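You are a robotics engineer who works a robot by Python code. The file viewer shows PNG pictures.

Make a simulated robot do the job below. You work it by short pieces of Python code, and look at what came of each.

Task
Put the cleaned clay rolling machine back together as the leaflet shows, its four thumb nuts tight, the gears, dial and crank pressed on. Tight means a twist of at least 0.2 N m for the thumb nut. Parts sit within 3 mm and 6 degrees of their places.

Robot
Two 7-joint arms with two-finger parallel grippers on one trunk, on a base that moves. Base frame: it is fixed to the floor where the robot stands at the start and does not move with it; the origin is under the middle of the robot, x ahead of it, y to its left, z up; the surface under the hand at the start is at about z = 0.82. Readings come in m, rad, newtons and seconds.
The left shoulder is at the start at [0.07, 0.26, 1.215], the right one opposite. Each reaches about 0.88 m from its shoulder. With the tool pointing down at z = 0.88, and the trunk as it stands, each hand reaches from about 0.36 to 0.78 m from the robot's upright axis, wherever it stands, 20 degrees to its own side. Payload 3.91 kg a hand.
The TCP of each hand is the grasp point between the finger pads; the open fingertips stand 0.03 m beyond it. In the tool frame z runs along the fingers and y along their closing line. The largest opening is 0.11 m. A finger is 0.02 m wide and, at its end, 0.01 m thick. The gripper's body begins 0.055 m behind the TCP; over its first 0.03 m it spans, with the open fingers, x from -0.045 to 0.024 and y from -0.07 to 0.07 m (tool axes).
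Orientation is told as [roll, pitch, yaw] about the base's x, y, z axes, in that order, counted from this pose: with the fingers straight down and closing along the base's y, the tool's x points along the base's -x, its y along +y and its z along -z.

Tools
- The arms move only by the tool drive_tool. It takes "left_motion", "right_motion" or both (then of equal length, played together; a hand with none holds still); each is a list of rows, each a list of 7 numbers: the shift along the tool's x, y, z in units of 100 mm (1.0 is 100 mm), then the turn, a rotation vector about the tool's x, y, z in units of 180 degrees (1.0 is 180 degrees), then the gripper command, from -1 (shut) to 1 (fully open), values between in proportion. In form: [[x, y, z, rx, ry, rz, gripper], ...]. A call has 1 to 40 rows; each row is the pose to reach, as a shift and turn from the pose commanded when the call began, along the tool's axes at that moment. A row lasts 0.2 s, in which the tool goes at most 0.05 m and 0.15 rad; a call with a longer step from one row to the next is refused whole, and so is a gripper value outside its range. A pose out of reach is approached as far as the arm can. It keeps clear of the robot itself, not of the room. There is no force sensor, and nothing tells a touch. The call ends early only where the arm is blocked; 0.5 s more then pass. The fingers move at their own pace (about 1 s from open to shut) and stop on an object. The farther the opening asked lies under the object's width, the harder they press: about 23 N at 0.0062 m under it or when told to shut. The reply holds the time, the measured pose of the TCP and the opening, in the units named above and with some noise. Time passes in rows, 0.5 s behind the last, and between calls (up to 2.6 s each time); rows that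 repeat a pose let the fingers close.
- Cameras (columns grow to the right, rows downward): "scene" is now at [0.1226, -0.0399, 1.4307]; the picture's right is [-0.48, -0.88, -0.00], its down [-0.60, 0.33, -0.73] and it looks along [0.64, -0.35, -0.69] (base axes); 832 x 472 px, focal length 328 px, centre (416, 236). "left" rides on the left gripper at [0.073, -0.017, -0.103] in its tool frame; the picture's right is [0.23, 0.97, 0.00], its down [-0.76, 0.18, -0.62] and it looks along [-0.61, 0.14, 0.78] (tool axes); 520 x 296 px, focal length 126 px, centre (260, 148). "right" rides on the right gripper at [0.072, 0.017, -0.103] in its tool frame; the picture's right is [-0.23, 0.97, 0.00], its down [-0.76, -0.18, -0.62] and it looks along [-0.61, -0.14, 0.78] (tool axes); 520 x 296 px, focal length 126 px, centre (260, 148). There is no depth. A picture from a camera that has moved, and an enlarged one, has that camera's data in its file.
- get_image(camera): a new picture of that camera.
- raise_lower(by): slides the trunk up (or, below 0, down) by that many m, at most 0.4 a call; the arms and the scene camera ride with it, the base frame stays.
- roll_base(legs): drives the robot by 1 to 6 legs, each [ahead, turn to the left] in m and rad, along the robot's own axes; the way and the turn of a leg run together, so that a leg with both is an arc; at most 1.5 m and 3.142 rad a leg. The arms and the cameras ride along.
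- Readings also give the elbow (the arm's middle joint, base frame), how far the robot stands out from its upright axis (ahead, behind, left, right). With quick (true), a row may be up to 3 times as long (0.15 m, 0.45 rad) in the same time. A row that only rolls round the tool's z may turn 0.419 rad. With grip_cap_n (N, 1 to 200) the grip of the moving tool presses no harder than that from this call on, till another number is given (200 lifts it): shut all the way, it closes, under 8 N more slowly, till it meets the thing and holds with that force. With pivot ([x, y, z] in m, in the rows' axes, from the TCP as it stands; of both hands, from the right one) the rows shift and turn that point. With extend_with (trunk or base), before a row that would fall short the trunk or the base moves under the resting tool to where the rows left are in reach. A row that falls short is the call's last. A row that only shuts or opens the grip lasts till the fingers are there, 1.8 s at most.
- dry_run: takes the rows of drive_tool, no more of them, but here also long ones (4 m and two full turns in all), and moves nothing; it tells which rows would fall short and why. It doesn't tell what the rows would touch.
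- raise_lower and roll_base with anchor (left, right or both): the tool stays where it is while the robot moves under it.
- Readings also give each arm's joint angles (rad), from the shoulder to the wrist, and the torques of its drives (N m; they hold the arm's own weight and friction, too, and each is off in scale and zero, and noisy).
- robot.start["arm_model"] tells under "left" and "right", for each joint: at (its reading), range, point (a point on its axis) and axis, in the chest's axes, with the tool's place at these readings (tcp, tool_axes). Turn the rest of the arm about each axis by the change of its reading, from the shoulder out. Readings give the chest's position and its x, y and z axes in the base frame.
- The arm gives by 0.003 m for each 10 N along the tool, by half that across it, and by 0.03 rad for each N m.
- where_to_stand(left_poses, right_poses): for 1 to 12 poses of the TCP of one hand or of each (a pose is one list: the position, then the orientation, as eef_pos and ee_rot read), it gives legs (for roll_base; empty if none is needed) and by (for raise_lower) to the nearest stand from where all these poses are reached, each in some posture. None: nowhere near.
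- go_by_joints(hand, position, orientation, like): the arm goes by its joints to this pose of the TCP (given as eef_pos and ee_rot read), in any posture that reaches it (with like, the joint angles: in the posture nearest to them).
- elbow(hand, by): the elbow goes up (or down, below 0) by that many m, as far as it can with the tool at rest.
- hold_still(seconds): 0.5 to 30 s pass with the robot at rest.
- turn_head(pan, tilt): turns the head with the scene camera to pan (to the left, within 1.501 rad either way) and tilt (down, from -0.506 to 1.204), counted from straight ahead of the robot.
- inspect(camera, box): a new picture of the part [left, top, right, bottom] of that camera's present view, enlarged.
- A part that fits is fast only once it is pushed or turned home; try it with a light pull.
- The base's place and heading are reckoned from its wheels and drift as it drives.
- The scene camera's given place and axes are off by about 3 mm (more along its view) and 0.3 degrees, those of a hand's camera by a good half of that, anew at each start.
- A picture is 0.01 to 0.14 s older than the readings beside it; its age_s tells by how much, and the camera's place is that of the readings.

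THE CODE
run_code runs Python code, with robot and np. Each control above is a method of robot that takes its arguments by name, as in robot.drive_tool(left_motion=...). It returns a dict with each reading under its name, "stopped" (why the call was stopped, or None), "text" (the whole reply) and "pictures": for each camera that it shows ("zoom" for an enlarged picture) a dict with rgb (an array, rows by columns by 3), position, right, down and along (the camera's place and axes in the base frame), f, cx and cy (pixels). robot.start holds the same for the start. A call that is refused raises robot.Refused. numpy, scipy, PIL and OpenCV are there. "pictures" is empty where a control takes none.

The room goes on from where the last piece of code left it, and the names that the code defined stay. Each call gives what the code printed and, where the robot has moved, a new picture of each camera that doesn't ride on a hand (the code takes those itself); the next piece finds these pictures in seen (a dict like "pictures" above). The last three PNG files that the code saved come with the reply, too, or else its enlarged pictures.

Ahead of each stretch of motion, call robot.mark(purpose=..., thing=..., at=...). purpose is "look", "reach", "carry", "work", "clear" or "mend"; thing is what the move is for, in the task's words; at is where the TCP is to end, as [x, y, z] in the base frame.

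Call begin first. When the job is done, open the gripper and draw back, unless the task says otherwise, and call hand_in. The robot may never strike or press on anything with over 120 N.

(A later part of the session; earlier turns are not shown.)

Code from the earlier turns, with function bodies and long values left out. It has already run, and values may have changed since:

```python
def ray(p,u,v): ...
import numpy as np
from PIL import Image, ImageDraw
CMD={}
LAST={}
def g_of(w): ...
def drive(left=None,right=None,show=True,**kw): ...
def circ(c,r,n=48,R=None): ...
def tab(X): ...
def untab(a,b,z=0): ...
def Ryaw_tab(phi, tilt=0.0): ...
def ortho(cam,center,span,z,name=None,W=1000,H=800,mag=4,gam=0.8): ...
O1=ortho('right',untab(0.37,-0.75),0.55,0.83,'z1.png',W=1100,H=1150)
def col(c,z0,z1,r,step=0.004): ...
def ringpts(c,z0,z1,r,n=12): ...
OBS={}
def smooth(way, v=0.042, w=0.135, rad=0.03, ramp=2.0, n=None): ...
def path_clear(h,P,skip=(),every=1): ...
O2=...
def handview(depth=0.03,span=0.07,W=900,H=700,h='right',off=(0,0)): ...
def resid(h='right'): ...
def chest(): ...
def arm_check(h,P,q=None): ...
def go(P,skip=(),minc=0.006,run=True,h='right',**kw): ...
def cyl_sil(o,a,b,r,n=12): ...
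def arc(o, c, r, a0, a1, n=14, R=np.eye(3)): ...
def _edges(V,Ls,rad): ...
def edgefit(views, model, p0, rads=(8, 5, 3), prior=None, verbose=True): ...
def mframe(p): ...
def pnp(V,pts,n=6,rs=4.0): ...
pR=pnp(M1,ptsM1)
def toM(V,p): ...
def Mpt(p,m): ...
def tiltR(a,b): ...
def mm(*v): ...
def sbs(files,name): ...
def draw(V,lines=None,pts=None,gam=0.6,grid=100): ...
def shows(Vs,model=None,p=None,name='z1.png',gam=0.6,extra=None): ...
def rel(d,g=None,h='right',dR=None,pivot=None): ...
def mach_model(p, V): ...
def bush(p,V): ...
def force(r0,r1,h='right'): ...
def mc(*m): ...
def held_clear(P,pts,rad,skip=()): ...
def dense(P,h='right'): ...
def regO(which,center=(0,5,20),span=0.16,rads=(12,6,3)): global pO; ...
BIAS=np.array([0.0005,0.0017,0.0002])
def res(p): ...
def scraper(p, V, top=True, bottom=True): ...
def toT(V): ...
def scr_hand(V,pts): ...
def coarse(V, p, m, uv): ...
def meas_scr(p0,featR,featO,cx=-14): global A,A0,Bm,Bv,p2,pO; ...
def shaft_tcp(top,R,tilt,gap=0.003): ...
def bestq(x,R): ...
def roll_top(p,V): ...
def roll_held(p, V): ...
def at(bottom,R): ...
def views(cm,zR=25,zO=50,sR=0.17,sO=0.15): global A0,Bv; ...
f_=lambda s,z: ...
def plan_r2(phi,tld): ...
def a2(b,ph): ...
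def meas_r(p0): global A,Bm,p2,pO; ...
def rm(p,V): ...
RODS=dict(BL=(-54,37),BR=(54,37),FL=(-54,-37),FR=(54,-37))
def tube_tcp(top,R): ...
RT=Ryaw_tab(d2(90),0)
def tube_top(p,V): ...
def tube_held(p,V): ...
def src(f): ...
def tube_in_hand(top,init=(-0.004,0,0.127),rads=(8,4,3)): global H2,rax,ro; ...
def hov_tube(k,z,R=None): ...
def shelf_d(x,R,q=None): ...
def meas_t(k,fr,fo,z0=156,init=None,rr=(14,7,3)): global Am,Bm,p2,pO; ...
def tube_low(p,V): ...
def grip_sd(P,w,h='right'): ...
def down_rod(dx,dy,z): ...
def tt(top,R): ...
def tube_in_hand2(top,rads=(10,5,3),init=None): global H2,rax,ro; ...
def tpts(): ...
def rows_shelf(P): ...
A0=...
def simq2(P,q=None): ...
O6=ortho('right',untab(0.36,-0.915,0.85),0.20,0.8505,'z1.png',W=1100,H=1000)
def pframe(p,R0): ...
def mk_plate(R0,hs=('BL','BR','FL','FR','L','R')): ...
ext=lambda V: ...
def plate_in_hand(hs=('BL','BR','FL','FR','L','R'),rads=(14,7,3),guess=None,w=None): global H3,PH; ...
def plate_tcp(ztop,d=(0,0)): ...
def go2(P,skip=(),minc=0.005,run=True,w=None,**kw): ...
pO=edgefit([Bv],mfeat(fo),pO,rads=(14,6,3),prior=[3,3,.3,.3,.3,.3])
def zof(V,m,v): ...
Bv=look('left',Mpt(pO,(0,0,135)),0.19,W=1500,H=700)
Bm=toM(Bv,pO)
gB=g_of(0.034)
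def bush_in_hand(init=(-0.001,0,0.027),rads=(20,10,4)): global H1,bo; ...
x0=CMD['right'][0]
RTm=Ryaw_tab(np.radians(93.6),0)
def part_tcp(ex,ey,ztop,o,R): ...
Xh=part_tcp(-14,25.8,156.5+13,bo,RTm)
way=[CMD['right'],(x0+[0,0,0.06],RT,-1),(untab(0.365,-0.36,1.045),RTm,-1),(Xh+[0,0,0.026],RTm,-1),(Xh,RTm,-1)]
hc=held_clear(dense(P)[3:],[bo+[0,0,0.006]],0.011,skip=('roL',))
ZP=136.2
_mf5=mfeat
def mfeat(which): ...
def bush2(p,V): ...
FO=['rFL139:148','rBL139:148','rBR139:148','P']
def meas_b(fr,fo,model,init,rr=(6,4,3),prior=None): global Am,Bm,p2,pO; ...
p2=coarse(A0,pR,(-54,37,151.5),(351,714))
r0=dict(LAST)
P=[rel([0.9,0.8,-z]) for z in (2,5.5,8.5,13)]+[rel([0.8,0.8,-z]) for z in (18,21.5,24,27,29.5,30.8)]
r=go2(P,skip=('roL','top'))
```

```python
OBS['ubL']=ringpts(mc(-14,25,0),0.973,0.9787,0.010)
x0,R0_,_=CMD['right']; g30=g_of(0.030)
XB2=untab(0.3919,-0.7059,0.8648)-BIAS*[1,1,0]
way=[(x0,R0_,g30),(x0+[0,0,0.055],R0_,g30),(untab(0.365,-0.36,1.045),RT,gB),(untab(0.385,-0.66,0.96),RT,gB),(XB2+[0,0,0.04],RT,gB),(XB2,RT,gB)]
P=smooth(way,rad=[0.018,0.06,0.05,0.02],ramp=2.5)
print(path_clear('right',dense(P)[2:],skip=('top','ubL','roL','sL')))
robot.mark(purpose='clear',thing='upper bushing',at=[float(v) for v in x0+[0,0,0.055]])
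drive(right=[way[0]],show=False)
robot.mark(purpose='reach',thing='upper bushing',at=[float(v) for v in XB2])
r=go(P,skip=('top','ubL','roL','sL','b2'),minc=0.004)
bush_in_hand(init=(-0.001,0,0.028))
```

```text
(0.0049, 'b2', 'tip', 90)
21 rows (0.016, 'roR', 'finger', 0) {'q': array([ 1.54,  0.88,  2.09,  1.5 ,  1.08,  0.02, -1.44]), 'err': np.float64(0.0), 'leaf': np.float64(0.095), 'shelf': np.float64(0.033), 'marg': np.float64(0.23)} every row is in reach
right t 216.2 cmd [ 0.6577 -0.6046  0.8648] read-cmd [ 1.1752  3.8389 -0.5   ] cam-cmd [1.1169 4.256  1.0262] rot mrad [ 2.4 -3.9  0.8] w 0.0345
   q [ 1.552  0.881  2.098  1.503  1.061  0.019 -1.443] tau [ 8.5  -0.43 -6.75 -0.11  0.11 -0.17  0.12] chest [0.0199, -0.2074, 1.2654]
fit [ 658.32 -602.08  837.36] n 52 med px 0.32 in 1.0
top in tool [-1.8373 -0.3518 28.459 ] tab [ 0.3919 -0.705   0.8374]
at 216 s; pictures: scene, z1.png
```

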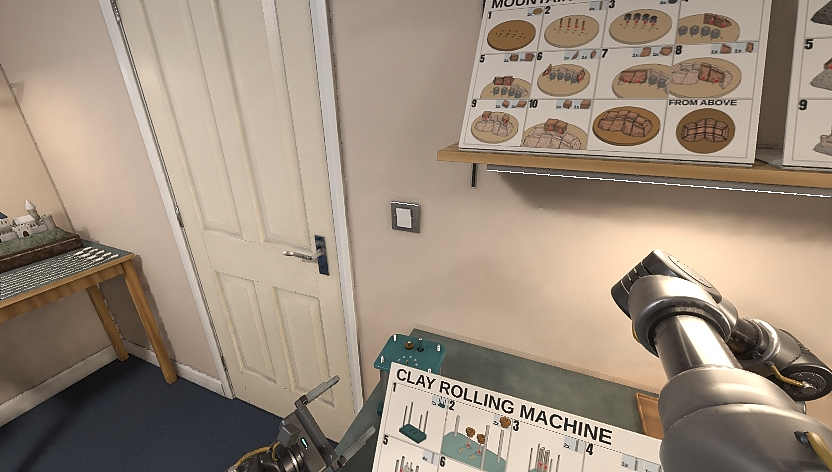

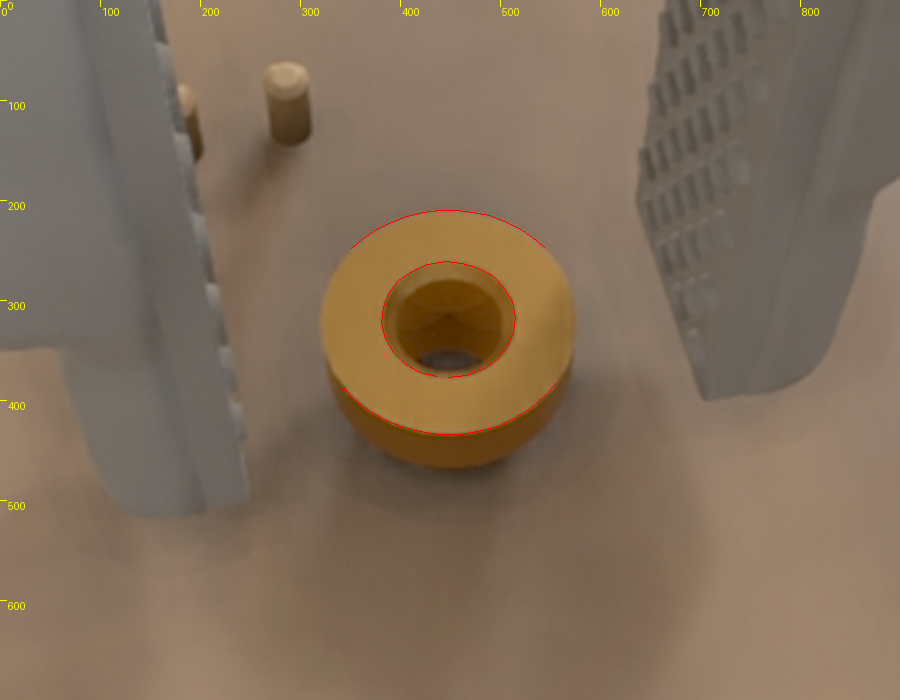

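```python
x0=CMD['right'][0]; drive(right=[(x0,RT,-1)],show=False); print(LAST['right_gripper_width']); OBS.pop('b2')
bush_in_hand(init=bo,rads=(14,8,4))
Xh=part_tcp(14.2,26.5,184,bo,RTm)
way=[CMD['right'],(x0+[0,0,0.06],RT,-1),(untab(0.362,-0.36,1.045),RTm,-1),(Xh+[0,0,0.014],RTm,-1),(Xh,RTm,-1)]
P=smooth(way,rad=[0.04,0.06,0.01],ramp=2.5)
hc=held_clear(dense(P)[3:],[bo+[0,0,0.006]],0.011,skip=('roR',)); print(hc)
if hc[0]>0.004 and LAST['right_gripper_width']>0.017:
    robot.mark(purpose='carry',thing='upper bushing',at=[float(v) for v in part_tcp(14,25,142,bo,RTm)])
    r=go2(P,skip=('roR',))
    views((14,25),zR=150,zO=160,sR=0.16,sO=0.12); shows([A0,Bv],name='z2.png')
```

```text
0.0188
fit [ 658.7  -602.16  837.33] n 49 med px 0.29 in 1.0
top in tool [-1.8277 -0.4479 28.9038] tab [ 0.3922 -0.7051  0.8373]
(0.0251, 'roL', 96)
19 rows (0.0334, 'roL', 'tip', 99) {'q': array([ 1.9 , -0.14,  2.17,  1.21,  1.16,  0.5 , -0.19]), 'err': np.float64(0.0), 'leaf': np.float64(0.102), 'shelf': np.float64(0.03), 'marg': np.float64(0.24)} every row is in reach
right t 221.2 cmd [ 0.7236 -0.0161  1.0486] read-cmd [ 0.539   4.3186 -0.8423] cam-cmd [-0.1478  4.0848  0.3511] rot mrad [ 3.2 -3.5 -2.7] w 0.0184
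   q [ 1.904 -0.141  2.168  1.204  1.164  0.497 -0.176] tau [25.7  -0.9  -6.   -2.49  0.15 -0.22  0.01] chest [0.0189, -0.2079, 1.2645]
at 221 s; pictures: scene, z1.png, z2.png
```

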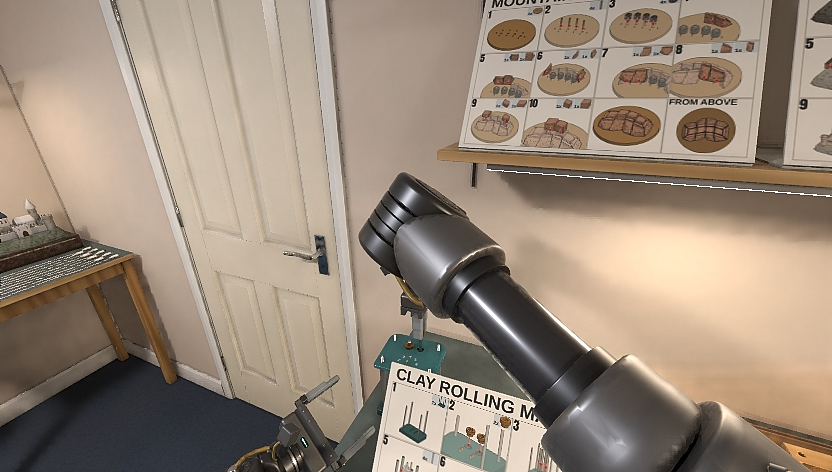

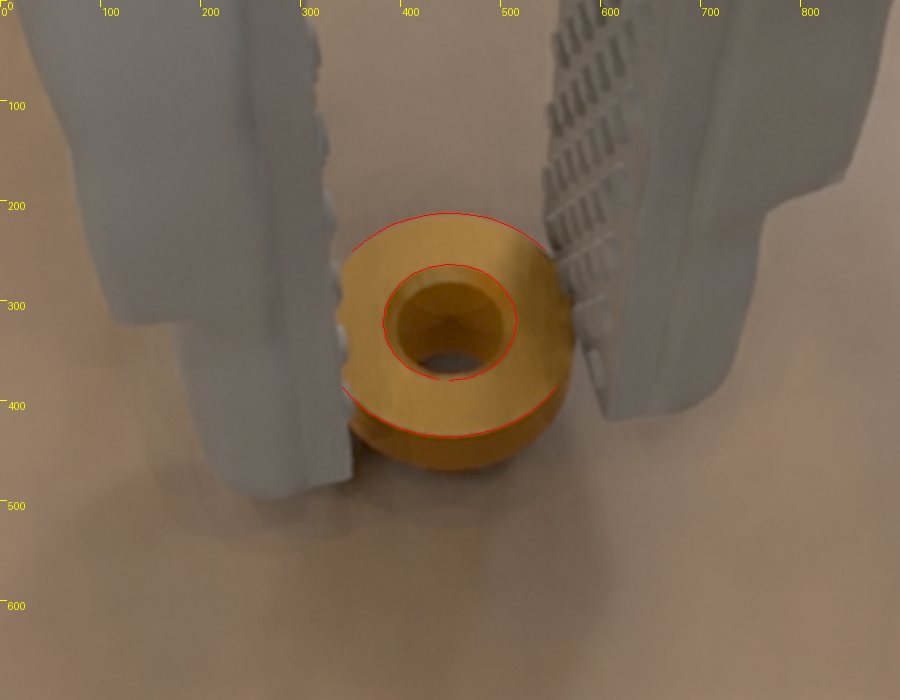

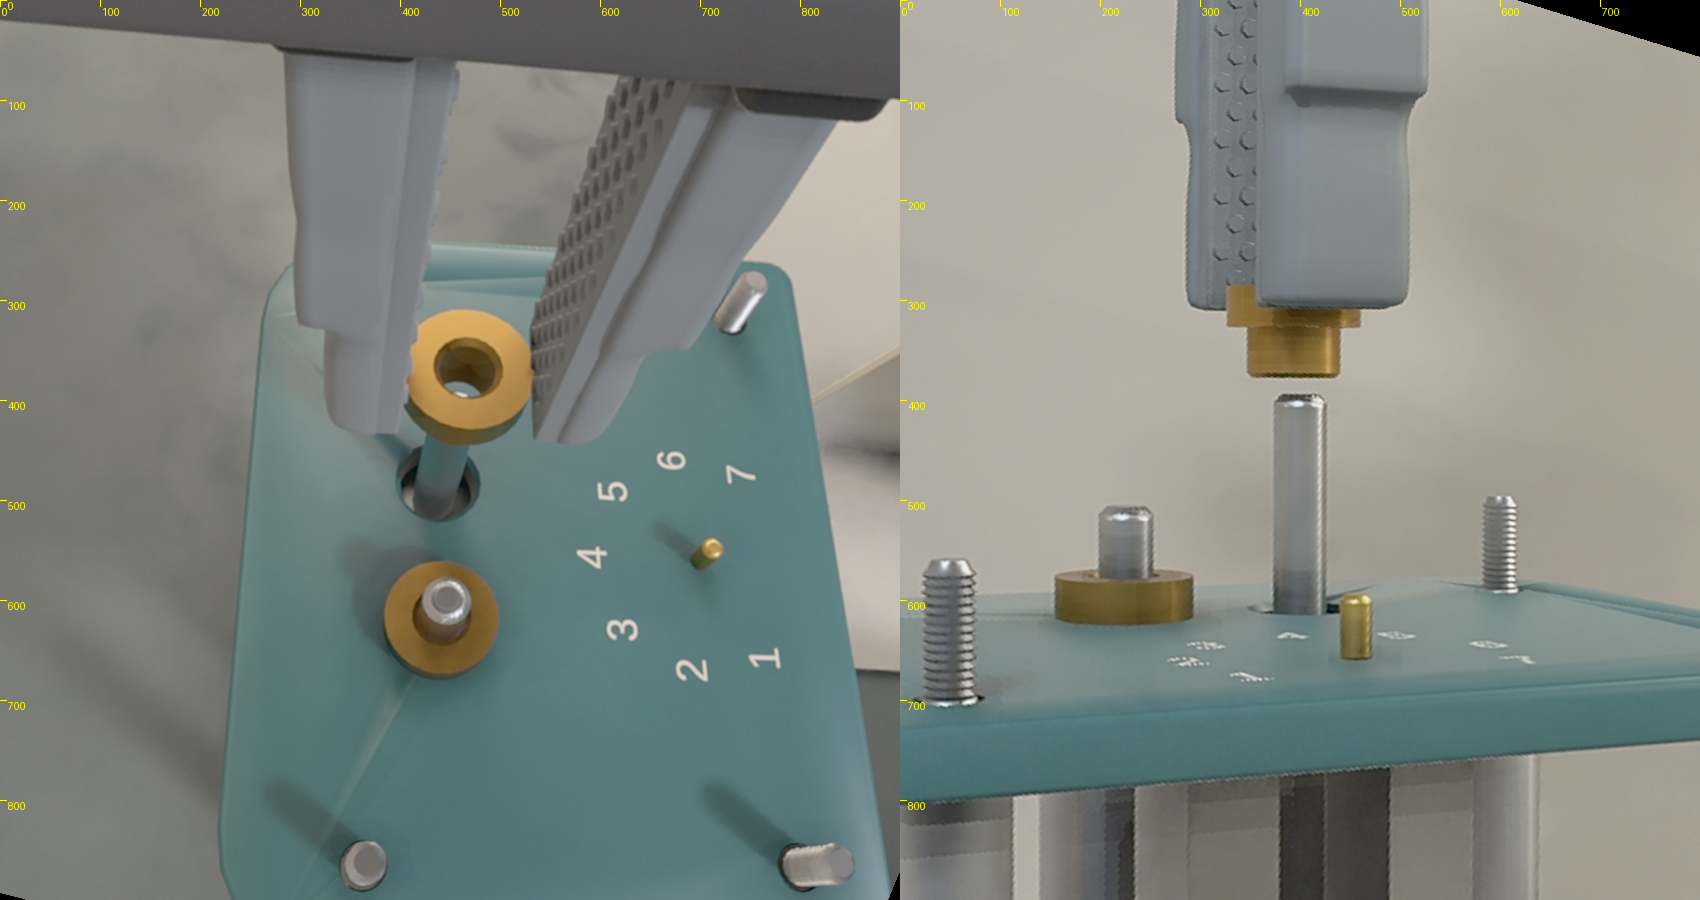

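```python
p2=coarse(A0,pR,(-54,37,151.5),(364,863))
pt=meas_b(['HR','HFL','TBL','TFR','HFR','P'],['rFL139:148','rBR139:148','P'],bush2,[13,25,184])
def shaft_m(p,V):
    a=mm(p[0],p[1],139); b=mm(p[0],p[1],150 if V['cam']=='right' else 164); return cyl_sil(V['position'],a,b,.004,8)
ps_=edgefit([Am,Bm],shaft_m,[14,25],rads=(8,5,3),prior=[2,2]); shows([Am,Bm],shaft_m,ps_,name='z3.png',extra=lambda V:bush2(pt,V))
```

```text
fit [ 2.22 -1.01 -3.96  1.83 -0.9   2.41] n 70 med px 0.6 in 1.0
fit [ 2.32  0.14 -2.93  0.99  2.68  0.37] n 49 med px 0.34 in 1.0
fit [ 12.83  25.04 183.92] n 78 med px 0.26 in 1.0
fit [14.08 25.08] n 32 med px 0.36 in 1.0
at 221 s; pictures: z2.png, z1.png, z3.png
```

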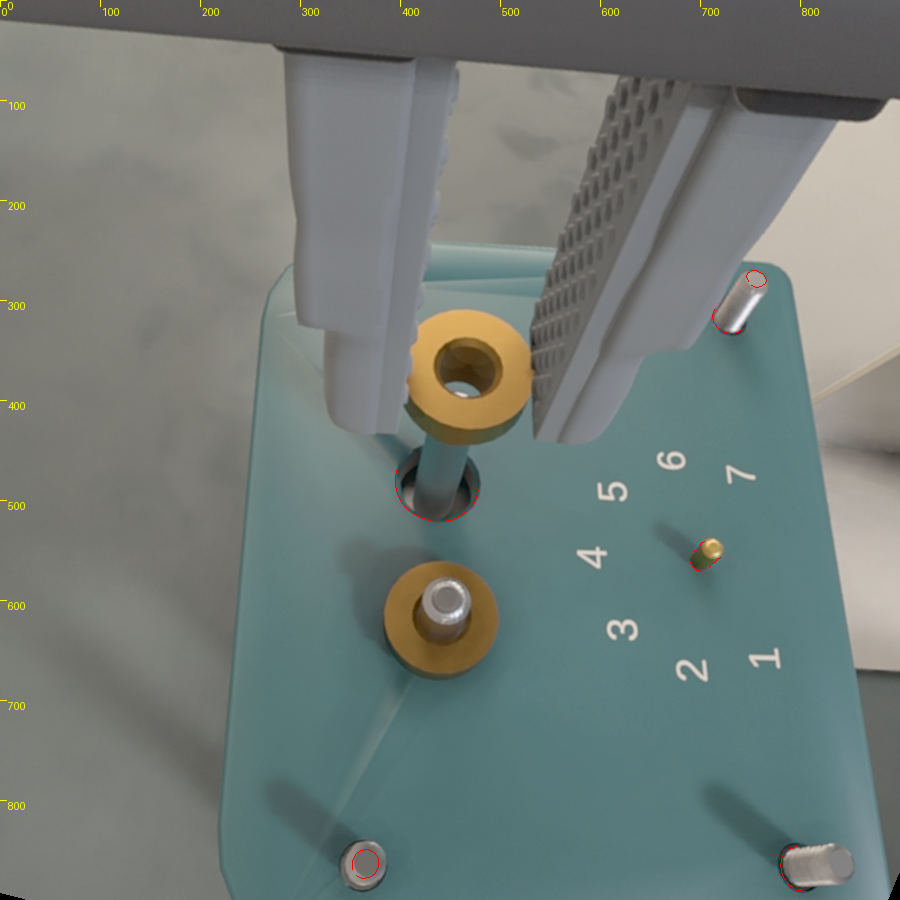

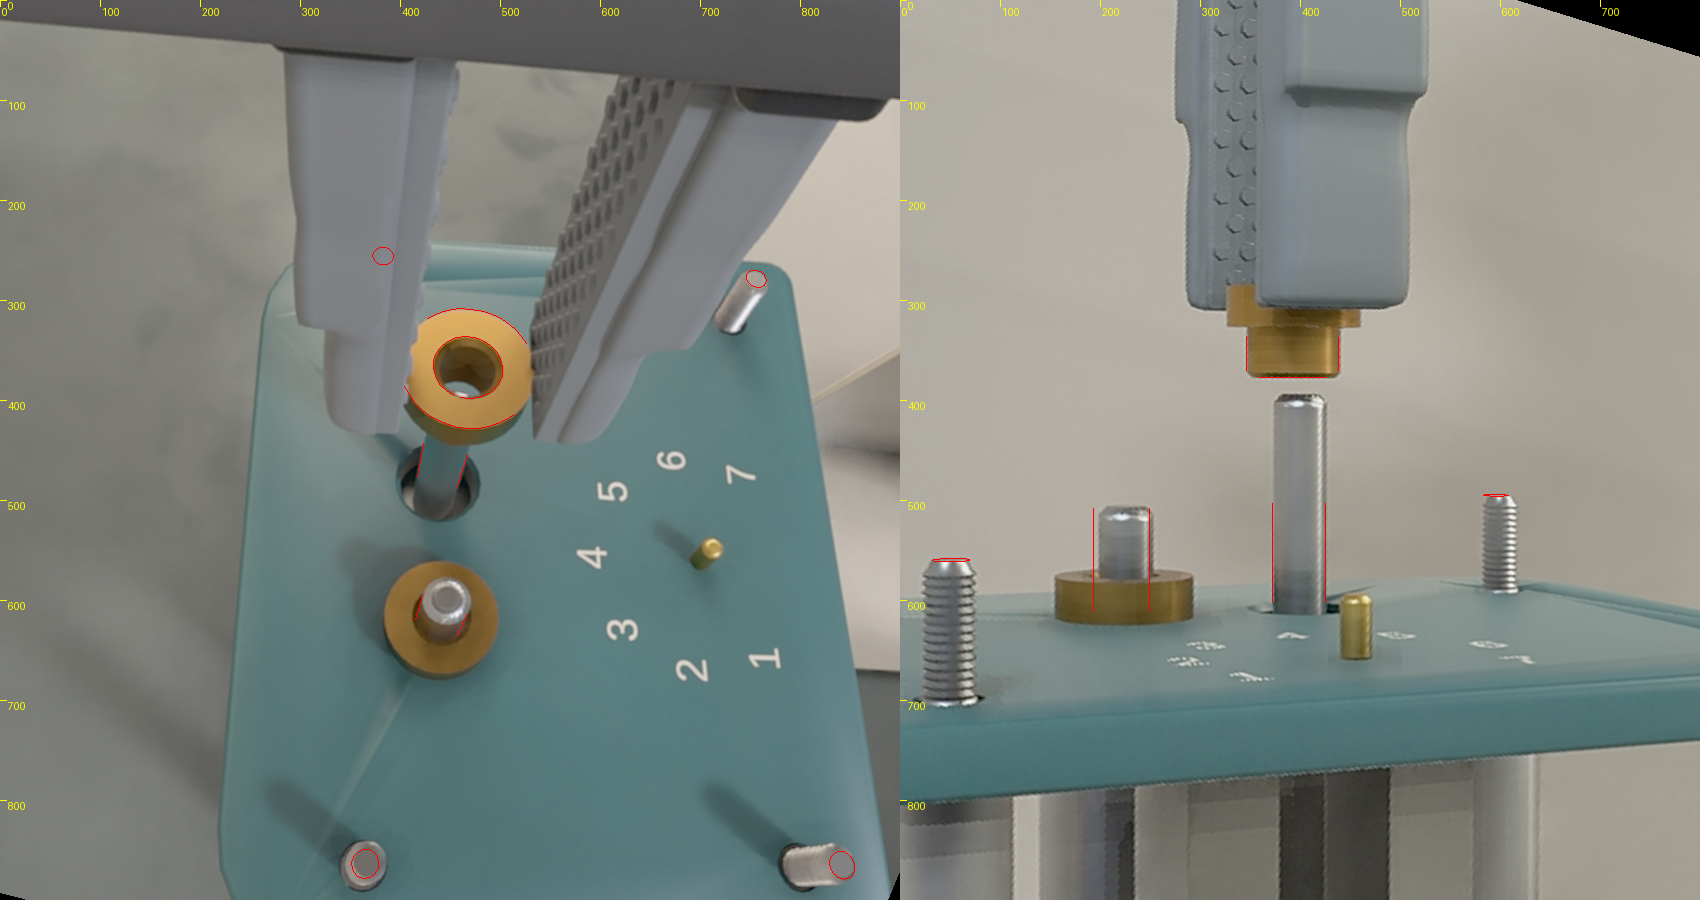

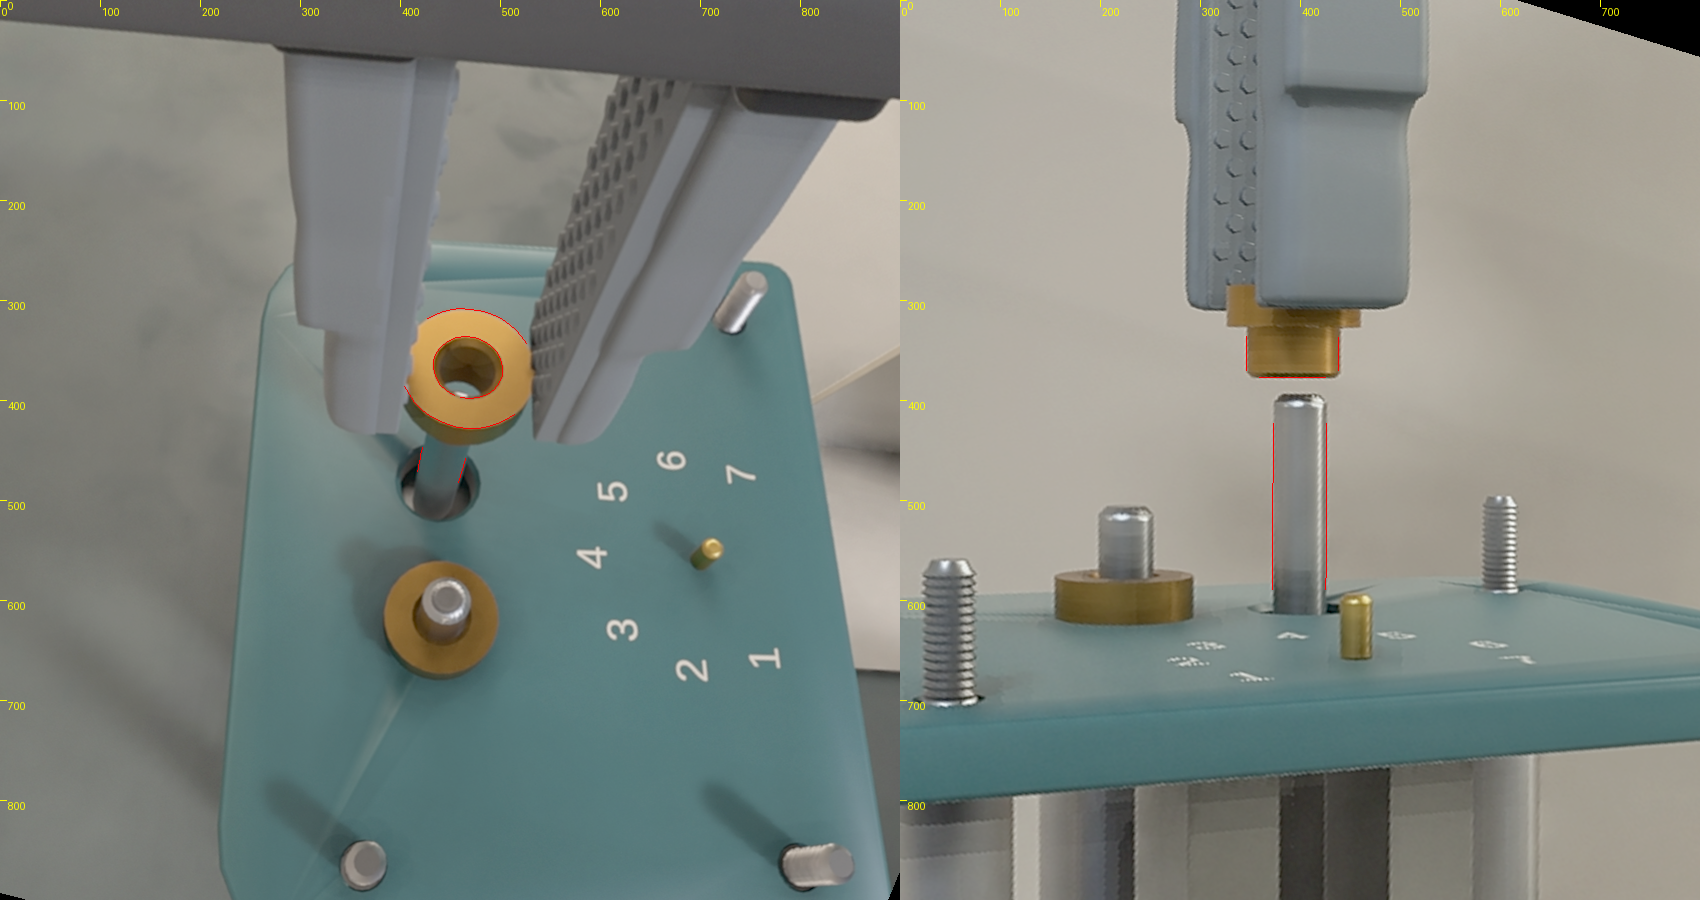

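```python
r0=dict(LAST)
P=[rel([1.15,0,-z]) for z in (0.5,3,6,11,19,27,33,36,39,41.8,43.5)]
r=go2(P,skip=('roR','top')); print(force(r0,r))
views((14,25),zR=140,zO=145,sR=0.10,sO=0.08); shows([A0,Bv])
```

```text
11 rows (0.0103, 'ubL', 'tip', 9) {'q': array([ 1.83, -0.14,  2.17,  1.21,  1.12,  0.44, -0.2 ]), 'err': np.float64(0.0), 'leaf': np.float64(0.141), 'shelf': np.float64(0.038), 'marg': np.float64(0.26)} every row is in reach
right t 223.8 cmd [ 0.7235 -0.0173  1.0051] read-cmd [0.9448 3.2637 0.4577] cam-cmd [0.563  3.9327 1.3255] rot mrad [ 3.3 -4.4 -2.5] w 0.0184
   q [ 1.841 -0.136  2.199  1.208  1.096  0.45  -0.208] tau [24.39 -0.88 -5.71 -1.78  0.17 -0.17  0.  ] chest [0.0185, -0.2057, 1.2643]
(array([ 0.4, -0.2, -2.2]), array([0.02, 0.02, 0.01]))
at 224 s; pictures: scene, z1.png
```

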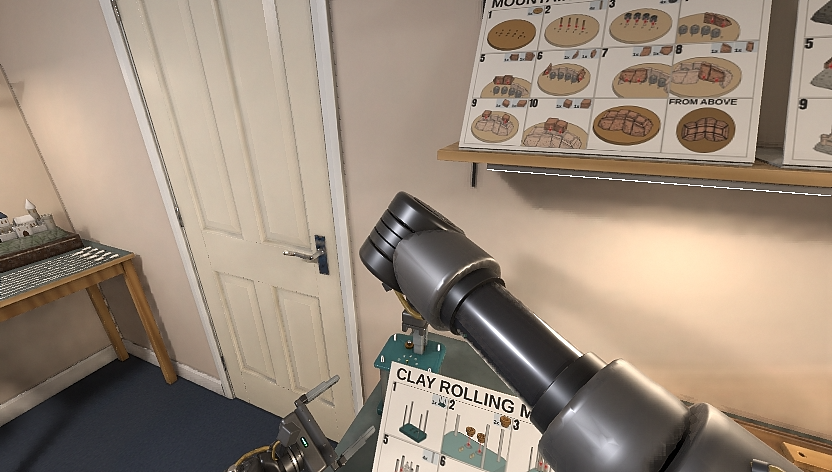

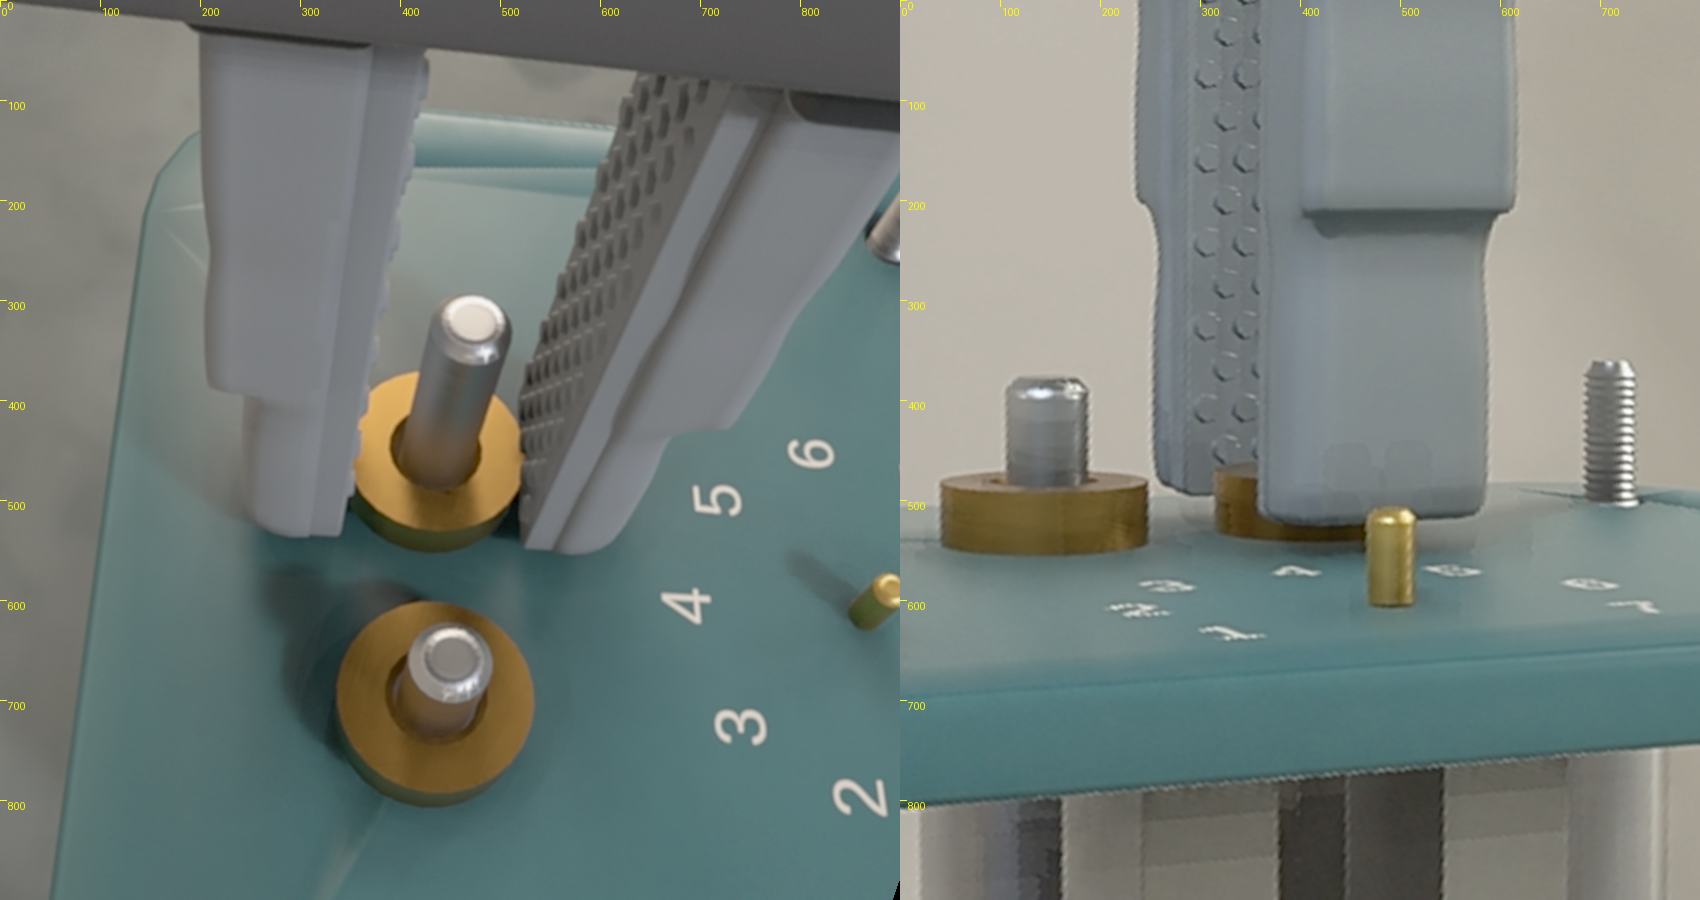

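```python
for n in ('O1','O2','O3','O4','O5','O6'):
    O=globals()[n]; print(n,type(O),{k:(np.round(v,3) if not hasattr(v,'shape') or v.size<5 else v.shape) for k,v in O.items() if k not in('src','cam','sm') and not callable(v)} if isinstance(O,dict) else '')
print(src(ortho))
Image.fromarray(O1['rgb']).save('z1.png'); Image.fromarray(O2['rgb']).save('z2.png')
```

```text
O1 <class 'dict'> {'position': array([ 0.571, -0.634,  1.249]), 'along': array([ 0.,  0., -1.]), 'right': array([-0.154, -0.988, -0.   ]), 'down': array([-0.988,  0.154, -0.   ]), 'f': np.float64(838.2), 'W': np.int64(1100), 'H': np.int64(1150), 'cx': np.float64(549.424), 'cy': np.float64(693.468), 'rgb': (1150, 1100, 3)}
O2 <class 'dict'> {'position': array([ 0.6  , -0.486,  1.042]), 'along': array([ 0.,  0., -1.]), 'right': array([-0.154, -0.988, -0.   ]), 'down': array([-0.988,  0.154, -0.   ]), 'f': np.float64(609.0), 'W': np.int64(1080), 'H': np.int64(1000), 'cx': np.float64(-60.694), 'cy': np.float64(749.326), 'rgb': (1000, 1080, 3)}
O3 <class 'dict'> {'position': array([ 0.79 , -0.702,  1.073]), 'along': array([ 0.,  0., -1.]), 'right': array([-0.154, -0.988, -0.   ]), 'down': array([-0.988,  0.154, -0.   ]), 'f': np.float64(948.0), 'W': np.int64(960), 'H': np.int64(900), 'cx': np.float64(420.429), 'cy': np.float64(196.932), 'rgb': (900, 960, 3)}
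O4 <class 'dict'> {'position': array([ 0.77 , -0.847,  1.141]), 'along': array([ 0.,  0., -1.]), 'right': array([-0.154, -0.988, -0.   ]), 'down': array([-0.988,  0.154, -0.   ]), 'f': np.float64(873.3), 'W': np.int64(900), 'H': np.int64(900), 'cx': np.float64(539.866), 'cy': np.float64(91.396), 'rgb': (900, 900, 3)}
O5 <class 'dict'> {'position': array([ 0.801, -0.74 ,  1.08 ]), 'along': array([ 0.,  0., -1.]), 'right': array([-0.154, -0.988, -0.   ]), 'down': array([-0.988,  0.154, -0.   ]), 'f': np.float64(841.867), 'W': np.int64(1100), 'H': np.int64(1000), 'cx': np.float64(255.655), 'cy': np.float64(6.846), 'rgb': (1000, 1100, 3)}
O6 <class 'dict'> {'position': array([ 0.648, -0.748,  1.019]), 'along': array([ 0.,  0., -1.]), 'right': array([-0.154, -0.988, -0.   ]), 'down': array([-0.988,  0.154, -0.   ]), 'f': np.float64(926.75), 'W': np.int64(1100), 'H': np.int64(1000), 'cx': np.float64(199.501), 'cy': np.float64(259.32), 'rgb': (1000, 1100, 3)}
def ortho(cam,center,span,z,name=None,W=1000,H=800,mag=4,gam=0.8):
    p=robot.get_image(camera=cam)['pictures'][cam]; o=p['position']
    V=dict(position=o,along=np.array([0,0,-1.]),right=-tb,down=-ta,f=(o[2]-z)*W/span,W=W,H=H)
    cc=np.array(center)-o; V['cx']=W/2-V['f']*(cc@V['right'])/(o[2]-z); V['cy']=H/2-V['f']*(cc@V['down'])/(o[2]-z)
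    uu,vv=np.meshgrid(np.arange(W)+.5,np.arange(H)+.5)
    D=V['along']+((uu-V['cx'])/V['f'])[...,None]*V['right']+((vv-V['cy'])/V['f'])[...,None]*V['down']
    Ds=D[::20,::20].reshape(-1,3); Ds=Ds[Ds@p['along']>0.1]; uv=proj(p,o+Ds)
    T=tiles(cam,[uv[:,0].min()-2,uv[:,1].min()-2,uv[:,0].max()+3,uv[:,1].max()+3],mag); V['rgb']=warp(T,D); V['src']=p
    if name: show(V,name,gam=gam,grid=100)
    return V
at 224 s; pictures: z1.png, z2.png
```

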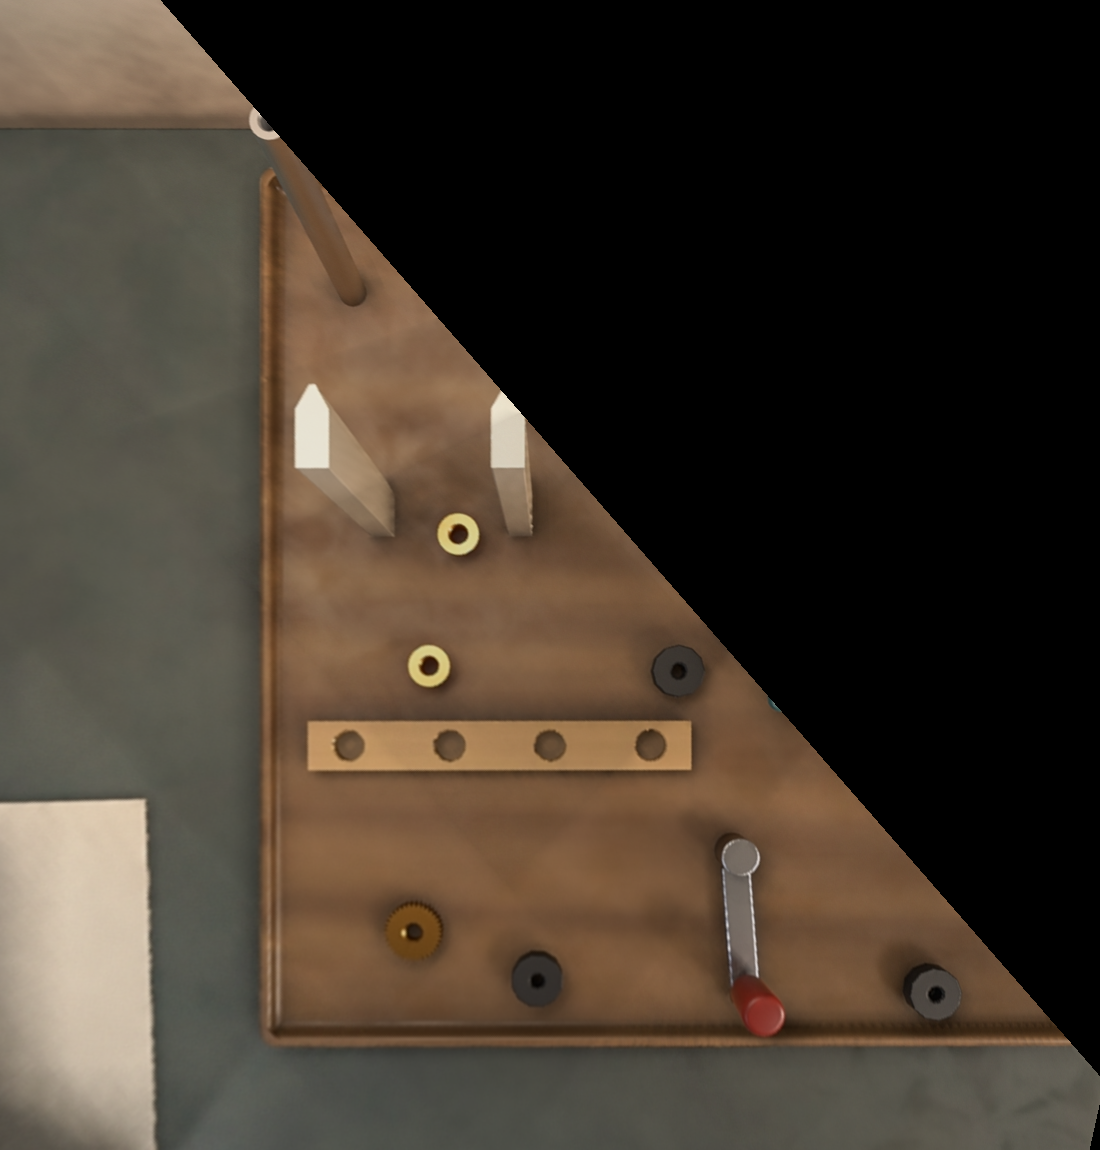

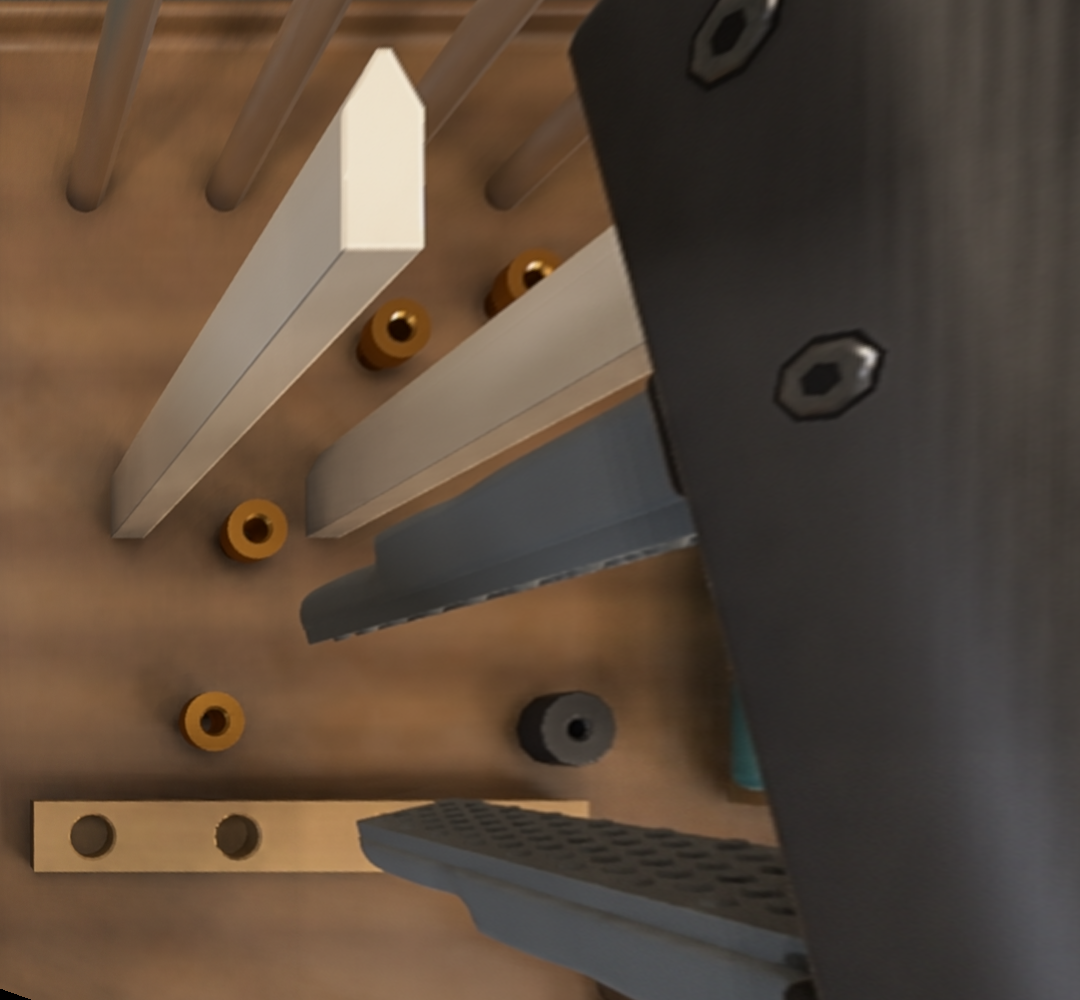

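```python
def tri2(obs):
    A_=np.zeros((3,3)); b_=np.zeros(3)
    for V,u,v in obs:
        o,d=ray(V,u,v); d=d/np.linalg.norm(d); M=np.eye(3)-np.outer(d,d); A_+=M; b_+=M@o
    return np.round(tab(np.linalg.solve(A_,b_)),4)
def onz(V,u,v,z):
    o,d=ray(V,u,v); return np.round(tab(o+d*(z-o[2])/d[2]),4)
print('nutA',tri2([(O1,678,671),(O2,578,729),(O6,17,660)]))
print('strip back right top',tri2([(O1,692,721),(O2,589,801),(O6,52,778)]))
for nm,uv in dict(B=(537,981),D=(936,994),gear=(414,932)).items(): print(nm,onz(O1,*uv,0.837))
print('C',onz(O6,615,953,0.837),'rim',onz(O1,700,1024,0.825),onz(O1,700,1040,0.835))
print('crank hub',onz(O1,740,857,0.85),'knob',onz(O1,764,1015,0.875))
```

```text
nutA [ 0.3233 -0.8145  0.8358]
strip back right top [ 0.2986 -0.8214  0.8331]
B [ 0.1694 -0.7436  0.837 ]
D [ 0.163  -0.9398  0.837 ]
gear [ 0.1935 -0.6831  0.837 ]
C [ 0.2675 -0.9329  0.837 ] rim [ 0.1435 -0.8259  0.825 ] [ 0.1396 -0.8241  0.835 ]
crank hub [ 0.2329 -0.8405  0.85  ] knob [ 0.1673 -0.8455  0.875 ]
at 224 s; pictures: none, as the robot has not moved
```

```python
OBS['ubR']=ringpts(mc(14,25,0),0.973,0.9787,0.010)
OBS['strip']=np.array([[*untab(a,b,0.830),0.003] for a in (0.278,0.2865,0.2956) for b in np.arange(-0.8184,-0.635,0.005)])
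OBS['rim']=np.array([[*untab(0.139,b,0.831),0.005] for b in np.arange(-1.0,-0.6,0.005)]+[[*untab(a,-1.012,0.831),0.005] for a in np.arange(0.14,0.58,0.005)])
OBS['crank']=np.vstack([col(untab(0.232,-0.841,0),0.824,0.86,0.010),col(untab(0.167,-0.846,0),0.85,0.895,0.010)])
NUT={'A':(0.3233,-0.8145),'B':(0.1694,-0.7436),'C':(0.2675,-0.9329),'D':(0.163,-0.9398)}
RN=Ryaw_tab(0,0); gN=g_of(0.038)
x0,R0_,_=CMD['right']; XN=untab(*NUT['A'],0.8610)-BIAS*[1,1,0]
Ry_=lambda d:Ryaw_tab(np.radians(d),0)
way=[(x0,R0_,g30),(x0+[0,0,0.052],R0_,g30),(untab(0.36,-0.36,1.045),Ry_(65),gN),(untab(0.33,-0.76,0.96),Ry_(5),gN),(XN+[0,0,0.04],RN,gN),(XN,RN,gN)]
P=smooth(way,rad=[0.016,0.06,0.05,0.02],ramp=2.5)
print(path_clear('right',dense(P)[2:],skip=('top','ubR','roR','sR')))
robot.mark(purpose='clear',thing='upper bushing',at=[float(v) for v in x0+[0,0,0.052]])
drive(right=[way[0]],show=False)
robot.mark(purpose='reach',thing='thumb nut',at=[float(v) for v in XN])
r=go(P,skip=('top','ubR','roR','sR'),minc=0.004)
H1=handview(0.028,0.07,W=1100,H=850); shows([H1],gam=0.5)
```

```text
(0.0145, 'strip', 'tip', 116)
22 rows (0.0145, 'ubL', 'tip', 0) {'q': array([ 1.85,  1.22,  2.05,  1.53,  0.83,  0.12, -0.25]), 'err': np.float64(0.0), 'leaf': np.float64(0.116), 'shelf': np.float64(0.025), 'marg': np.float64(0.24)} every row is in reach
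right t 229.2 cmd [ 0.5732 -0.7013  0.861 ] read-cmd [ 1.4185  3.1465 -1.1   ] cam-cmd [ 1.7149  2.1064 -0.4737] rot mrad [-1.3 -0.5  1.7] w 0.0374
   q [ 1.831  1.213  2.059  1.536  0.841  0.113 -0.251] tau [ 1.56 -6.91 -6.18 -0.47  0.11 -0.19  0.03] chest [0.0199, -0.2067, 1.2645]
at 229 s; pictures: scene, z1.png
```

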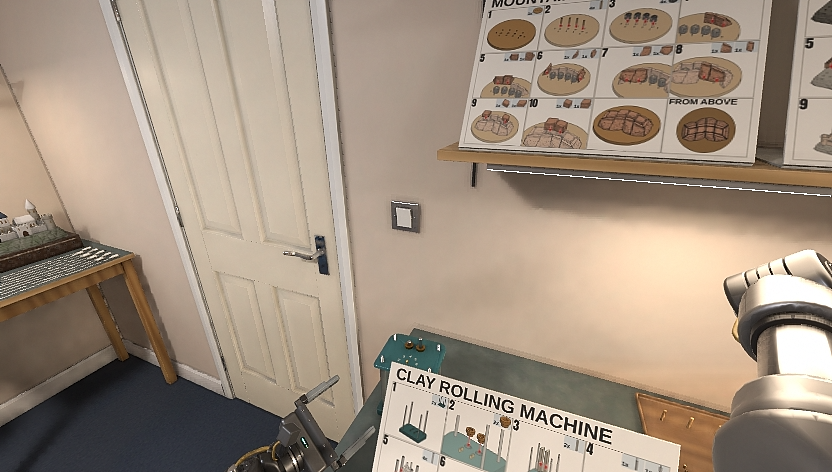

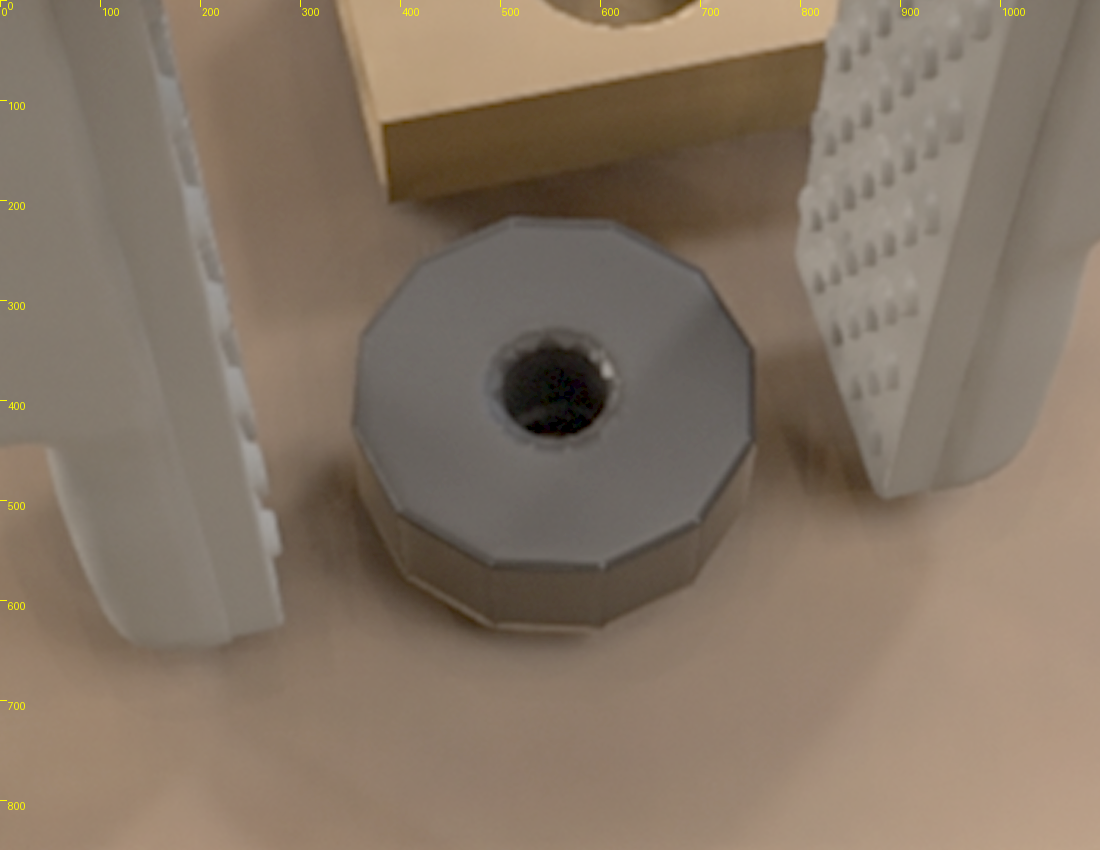

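```python
def nut_fitpts(V,uvs,z=0.836):
    Pn=np.array([(lambda o,d:o+d*(z-o[2])/d[2])(*ray(V,*uv)) for uv in uvs]); c=Pn.mean(0); d=(Pn-c)@V['R']
    ang=np.degrees(np.angle(np.exp(12j*np.arctan2(d[:,1],d[:,0])).sum()))/12
    print('centre in tool',V['R'].T@(c-V['x'])*1e3,'rho',np.linalg.norm(d,axis=1).mean()*1e3,'vertex angle in tool',ang); return c
cN=nut_fitpts(H1,[(513,217),(612,222),(700,268),(753,350),(755,440),(698,522),(602,567),(493,565),(402,512),(354,425),(360,332),(420,260)])
RHO=12.6
def nut_top(p,V):   # tool frame; p = x,y,z (mm), vertex angle (mrad)
    c=mm(*p[:3]); t=p[3]*1e-3+np.arange(13)*np.pi/6; Vx=c+RHO*1e-3*np.c_[np.cos(t),np.sin(t),0*t]; Ls=[]
    for i in range(12):
        m=(Vx[i]+Vx[i+1])/2-c
        if V.get('closed') and abs(m[1])>0.0095: continue
        Ls.append(Vx[i]+np.linspace(.2,.8,4)[:,None]*(Vx[i+1]-Vx[i]))
    return Ls
print(onz(H1,602,567,0.836), [ (z,onz(H1,602,628,z)) for z in (0.824,0.825,0.826)])
```

```text
centre in tool [-0.7324 -0.5021 24.5252] rho 12.885083234523947 vertex angle in tool 0.6024350812939244
[ 0.3366 -0.8136  0.836 ] [(0.824, array([ 0.3352, -0.813 ,  0.824 ])), (0.825, array([ 0.3357, -0.8131,  0.825 ])), (0.826, array([ 0.3361, -0.8133,  0.826 ]))]
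at 229 s; pictures: none, as the robot has not moved
```

```python
RHO=13.0; x0=CMD['right'][0]+RN[:,0]*0.0003
r=drive(right=[(x0,Ry_(7.2),g_of(0.034)),(x0,Ry_(14.4),g_of(0.031)),(x0,Ry_(14.4),-1)])
def nut_in_hand(init=(-1.5,-0.45,25.5,262),rads=(16,8,4),closed=True,name='z1.png'):
    global H1,no
    H1=handview(0.028,0.07,W=1100,H=850); T_=toT(H1); T_['closed']=closed
    p=edgefit([T_],nut_top,init,rads=rads,prior=[3,2,2,150]); shows([T_],nut_top,p,gam=0.5,name=name); no=mm(*p[:3]); return p
pn=nut_in_hand()
```

```text
right t 230.7 cmd [ 0.5735 -0.7014  0.861 ] read-cmd [ 1.6221  2.8928 -0.8   ] cam-cmd [ 0.8822  1.6768 -0.1311] rot mrad [-2.1  1.2  1.3] w 0.0242
   q [ 1.782  1.204  2.075  1.527  0.873  0.105 -0.478] tau [ 2.54 -5.05 -6.17 -0.43  0.18 -0.11  0.07] chest [0.0199, -0.2065, 1.2645]
fit [ -2.49  -0.86  26.41 254.49] n 24 med px 0.44 in 0.96
at 231 s; pictures: scene, z1.png
```

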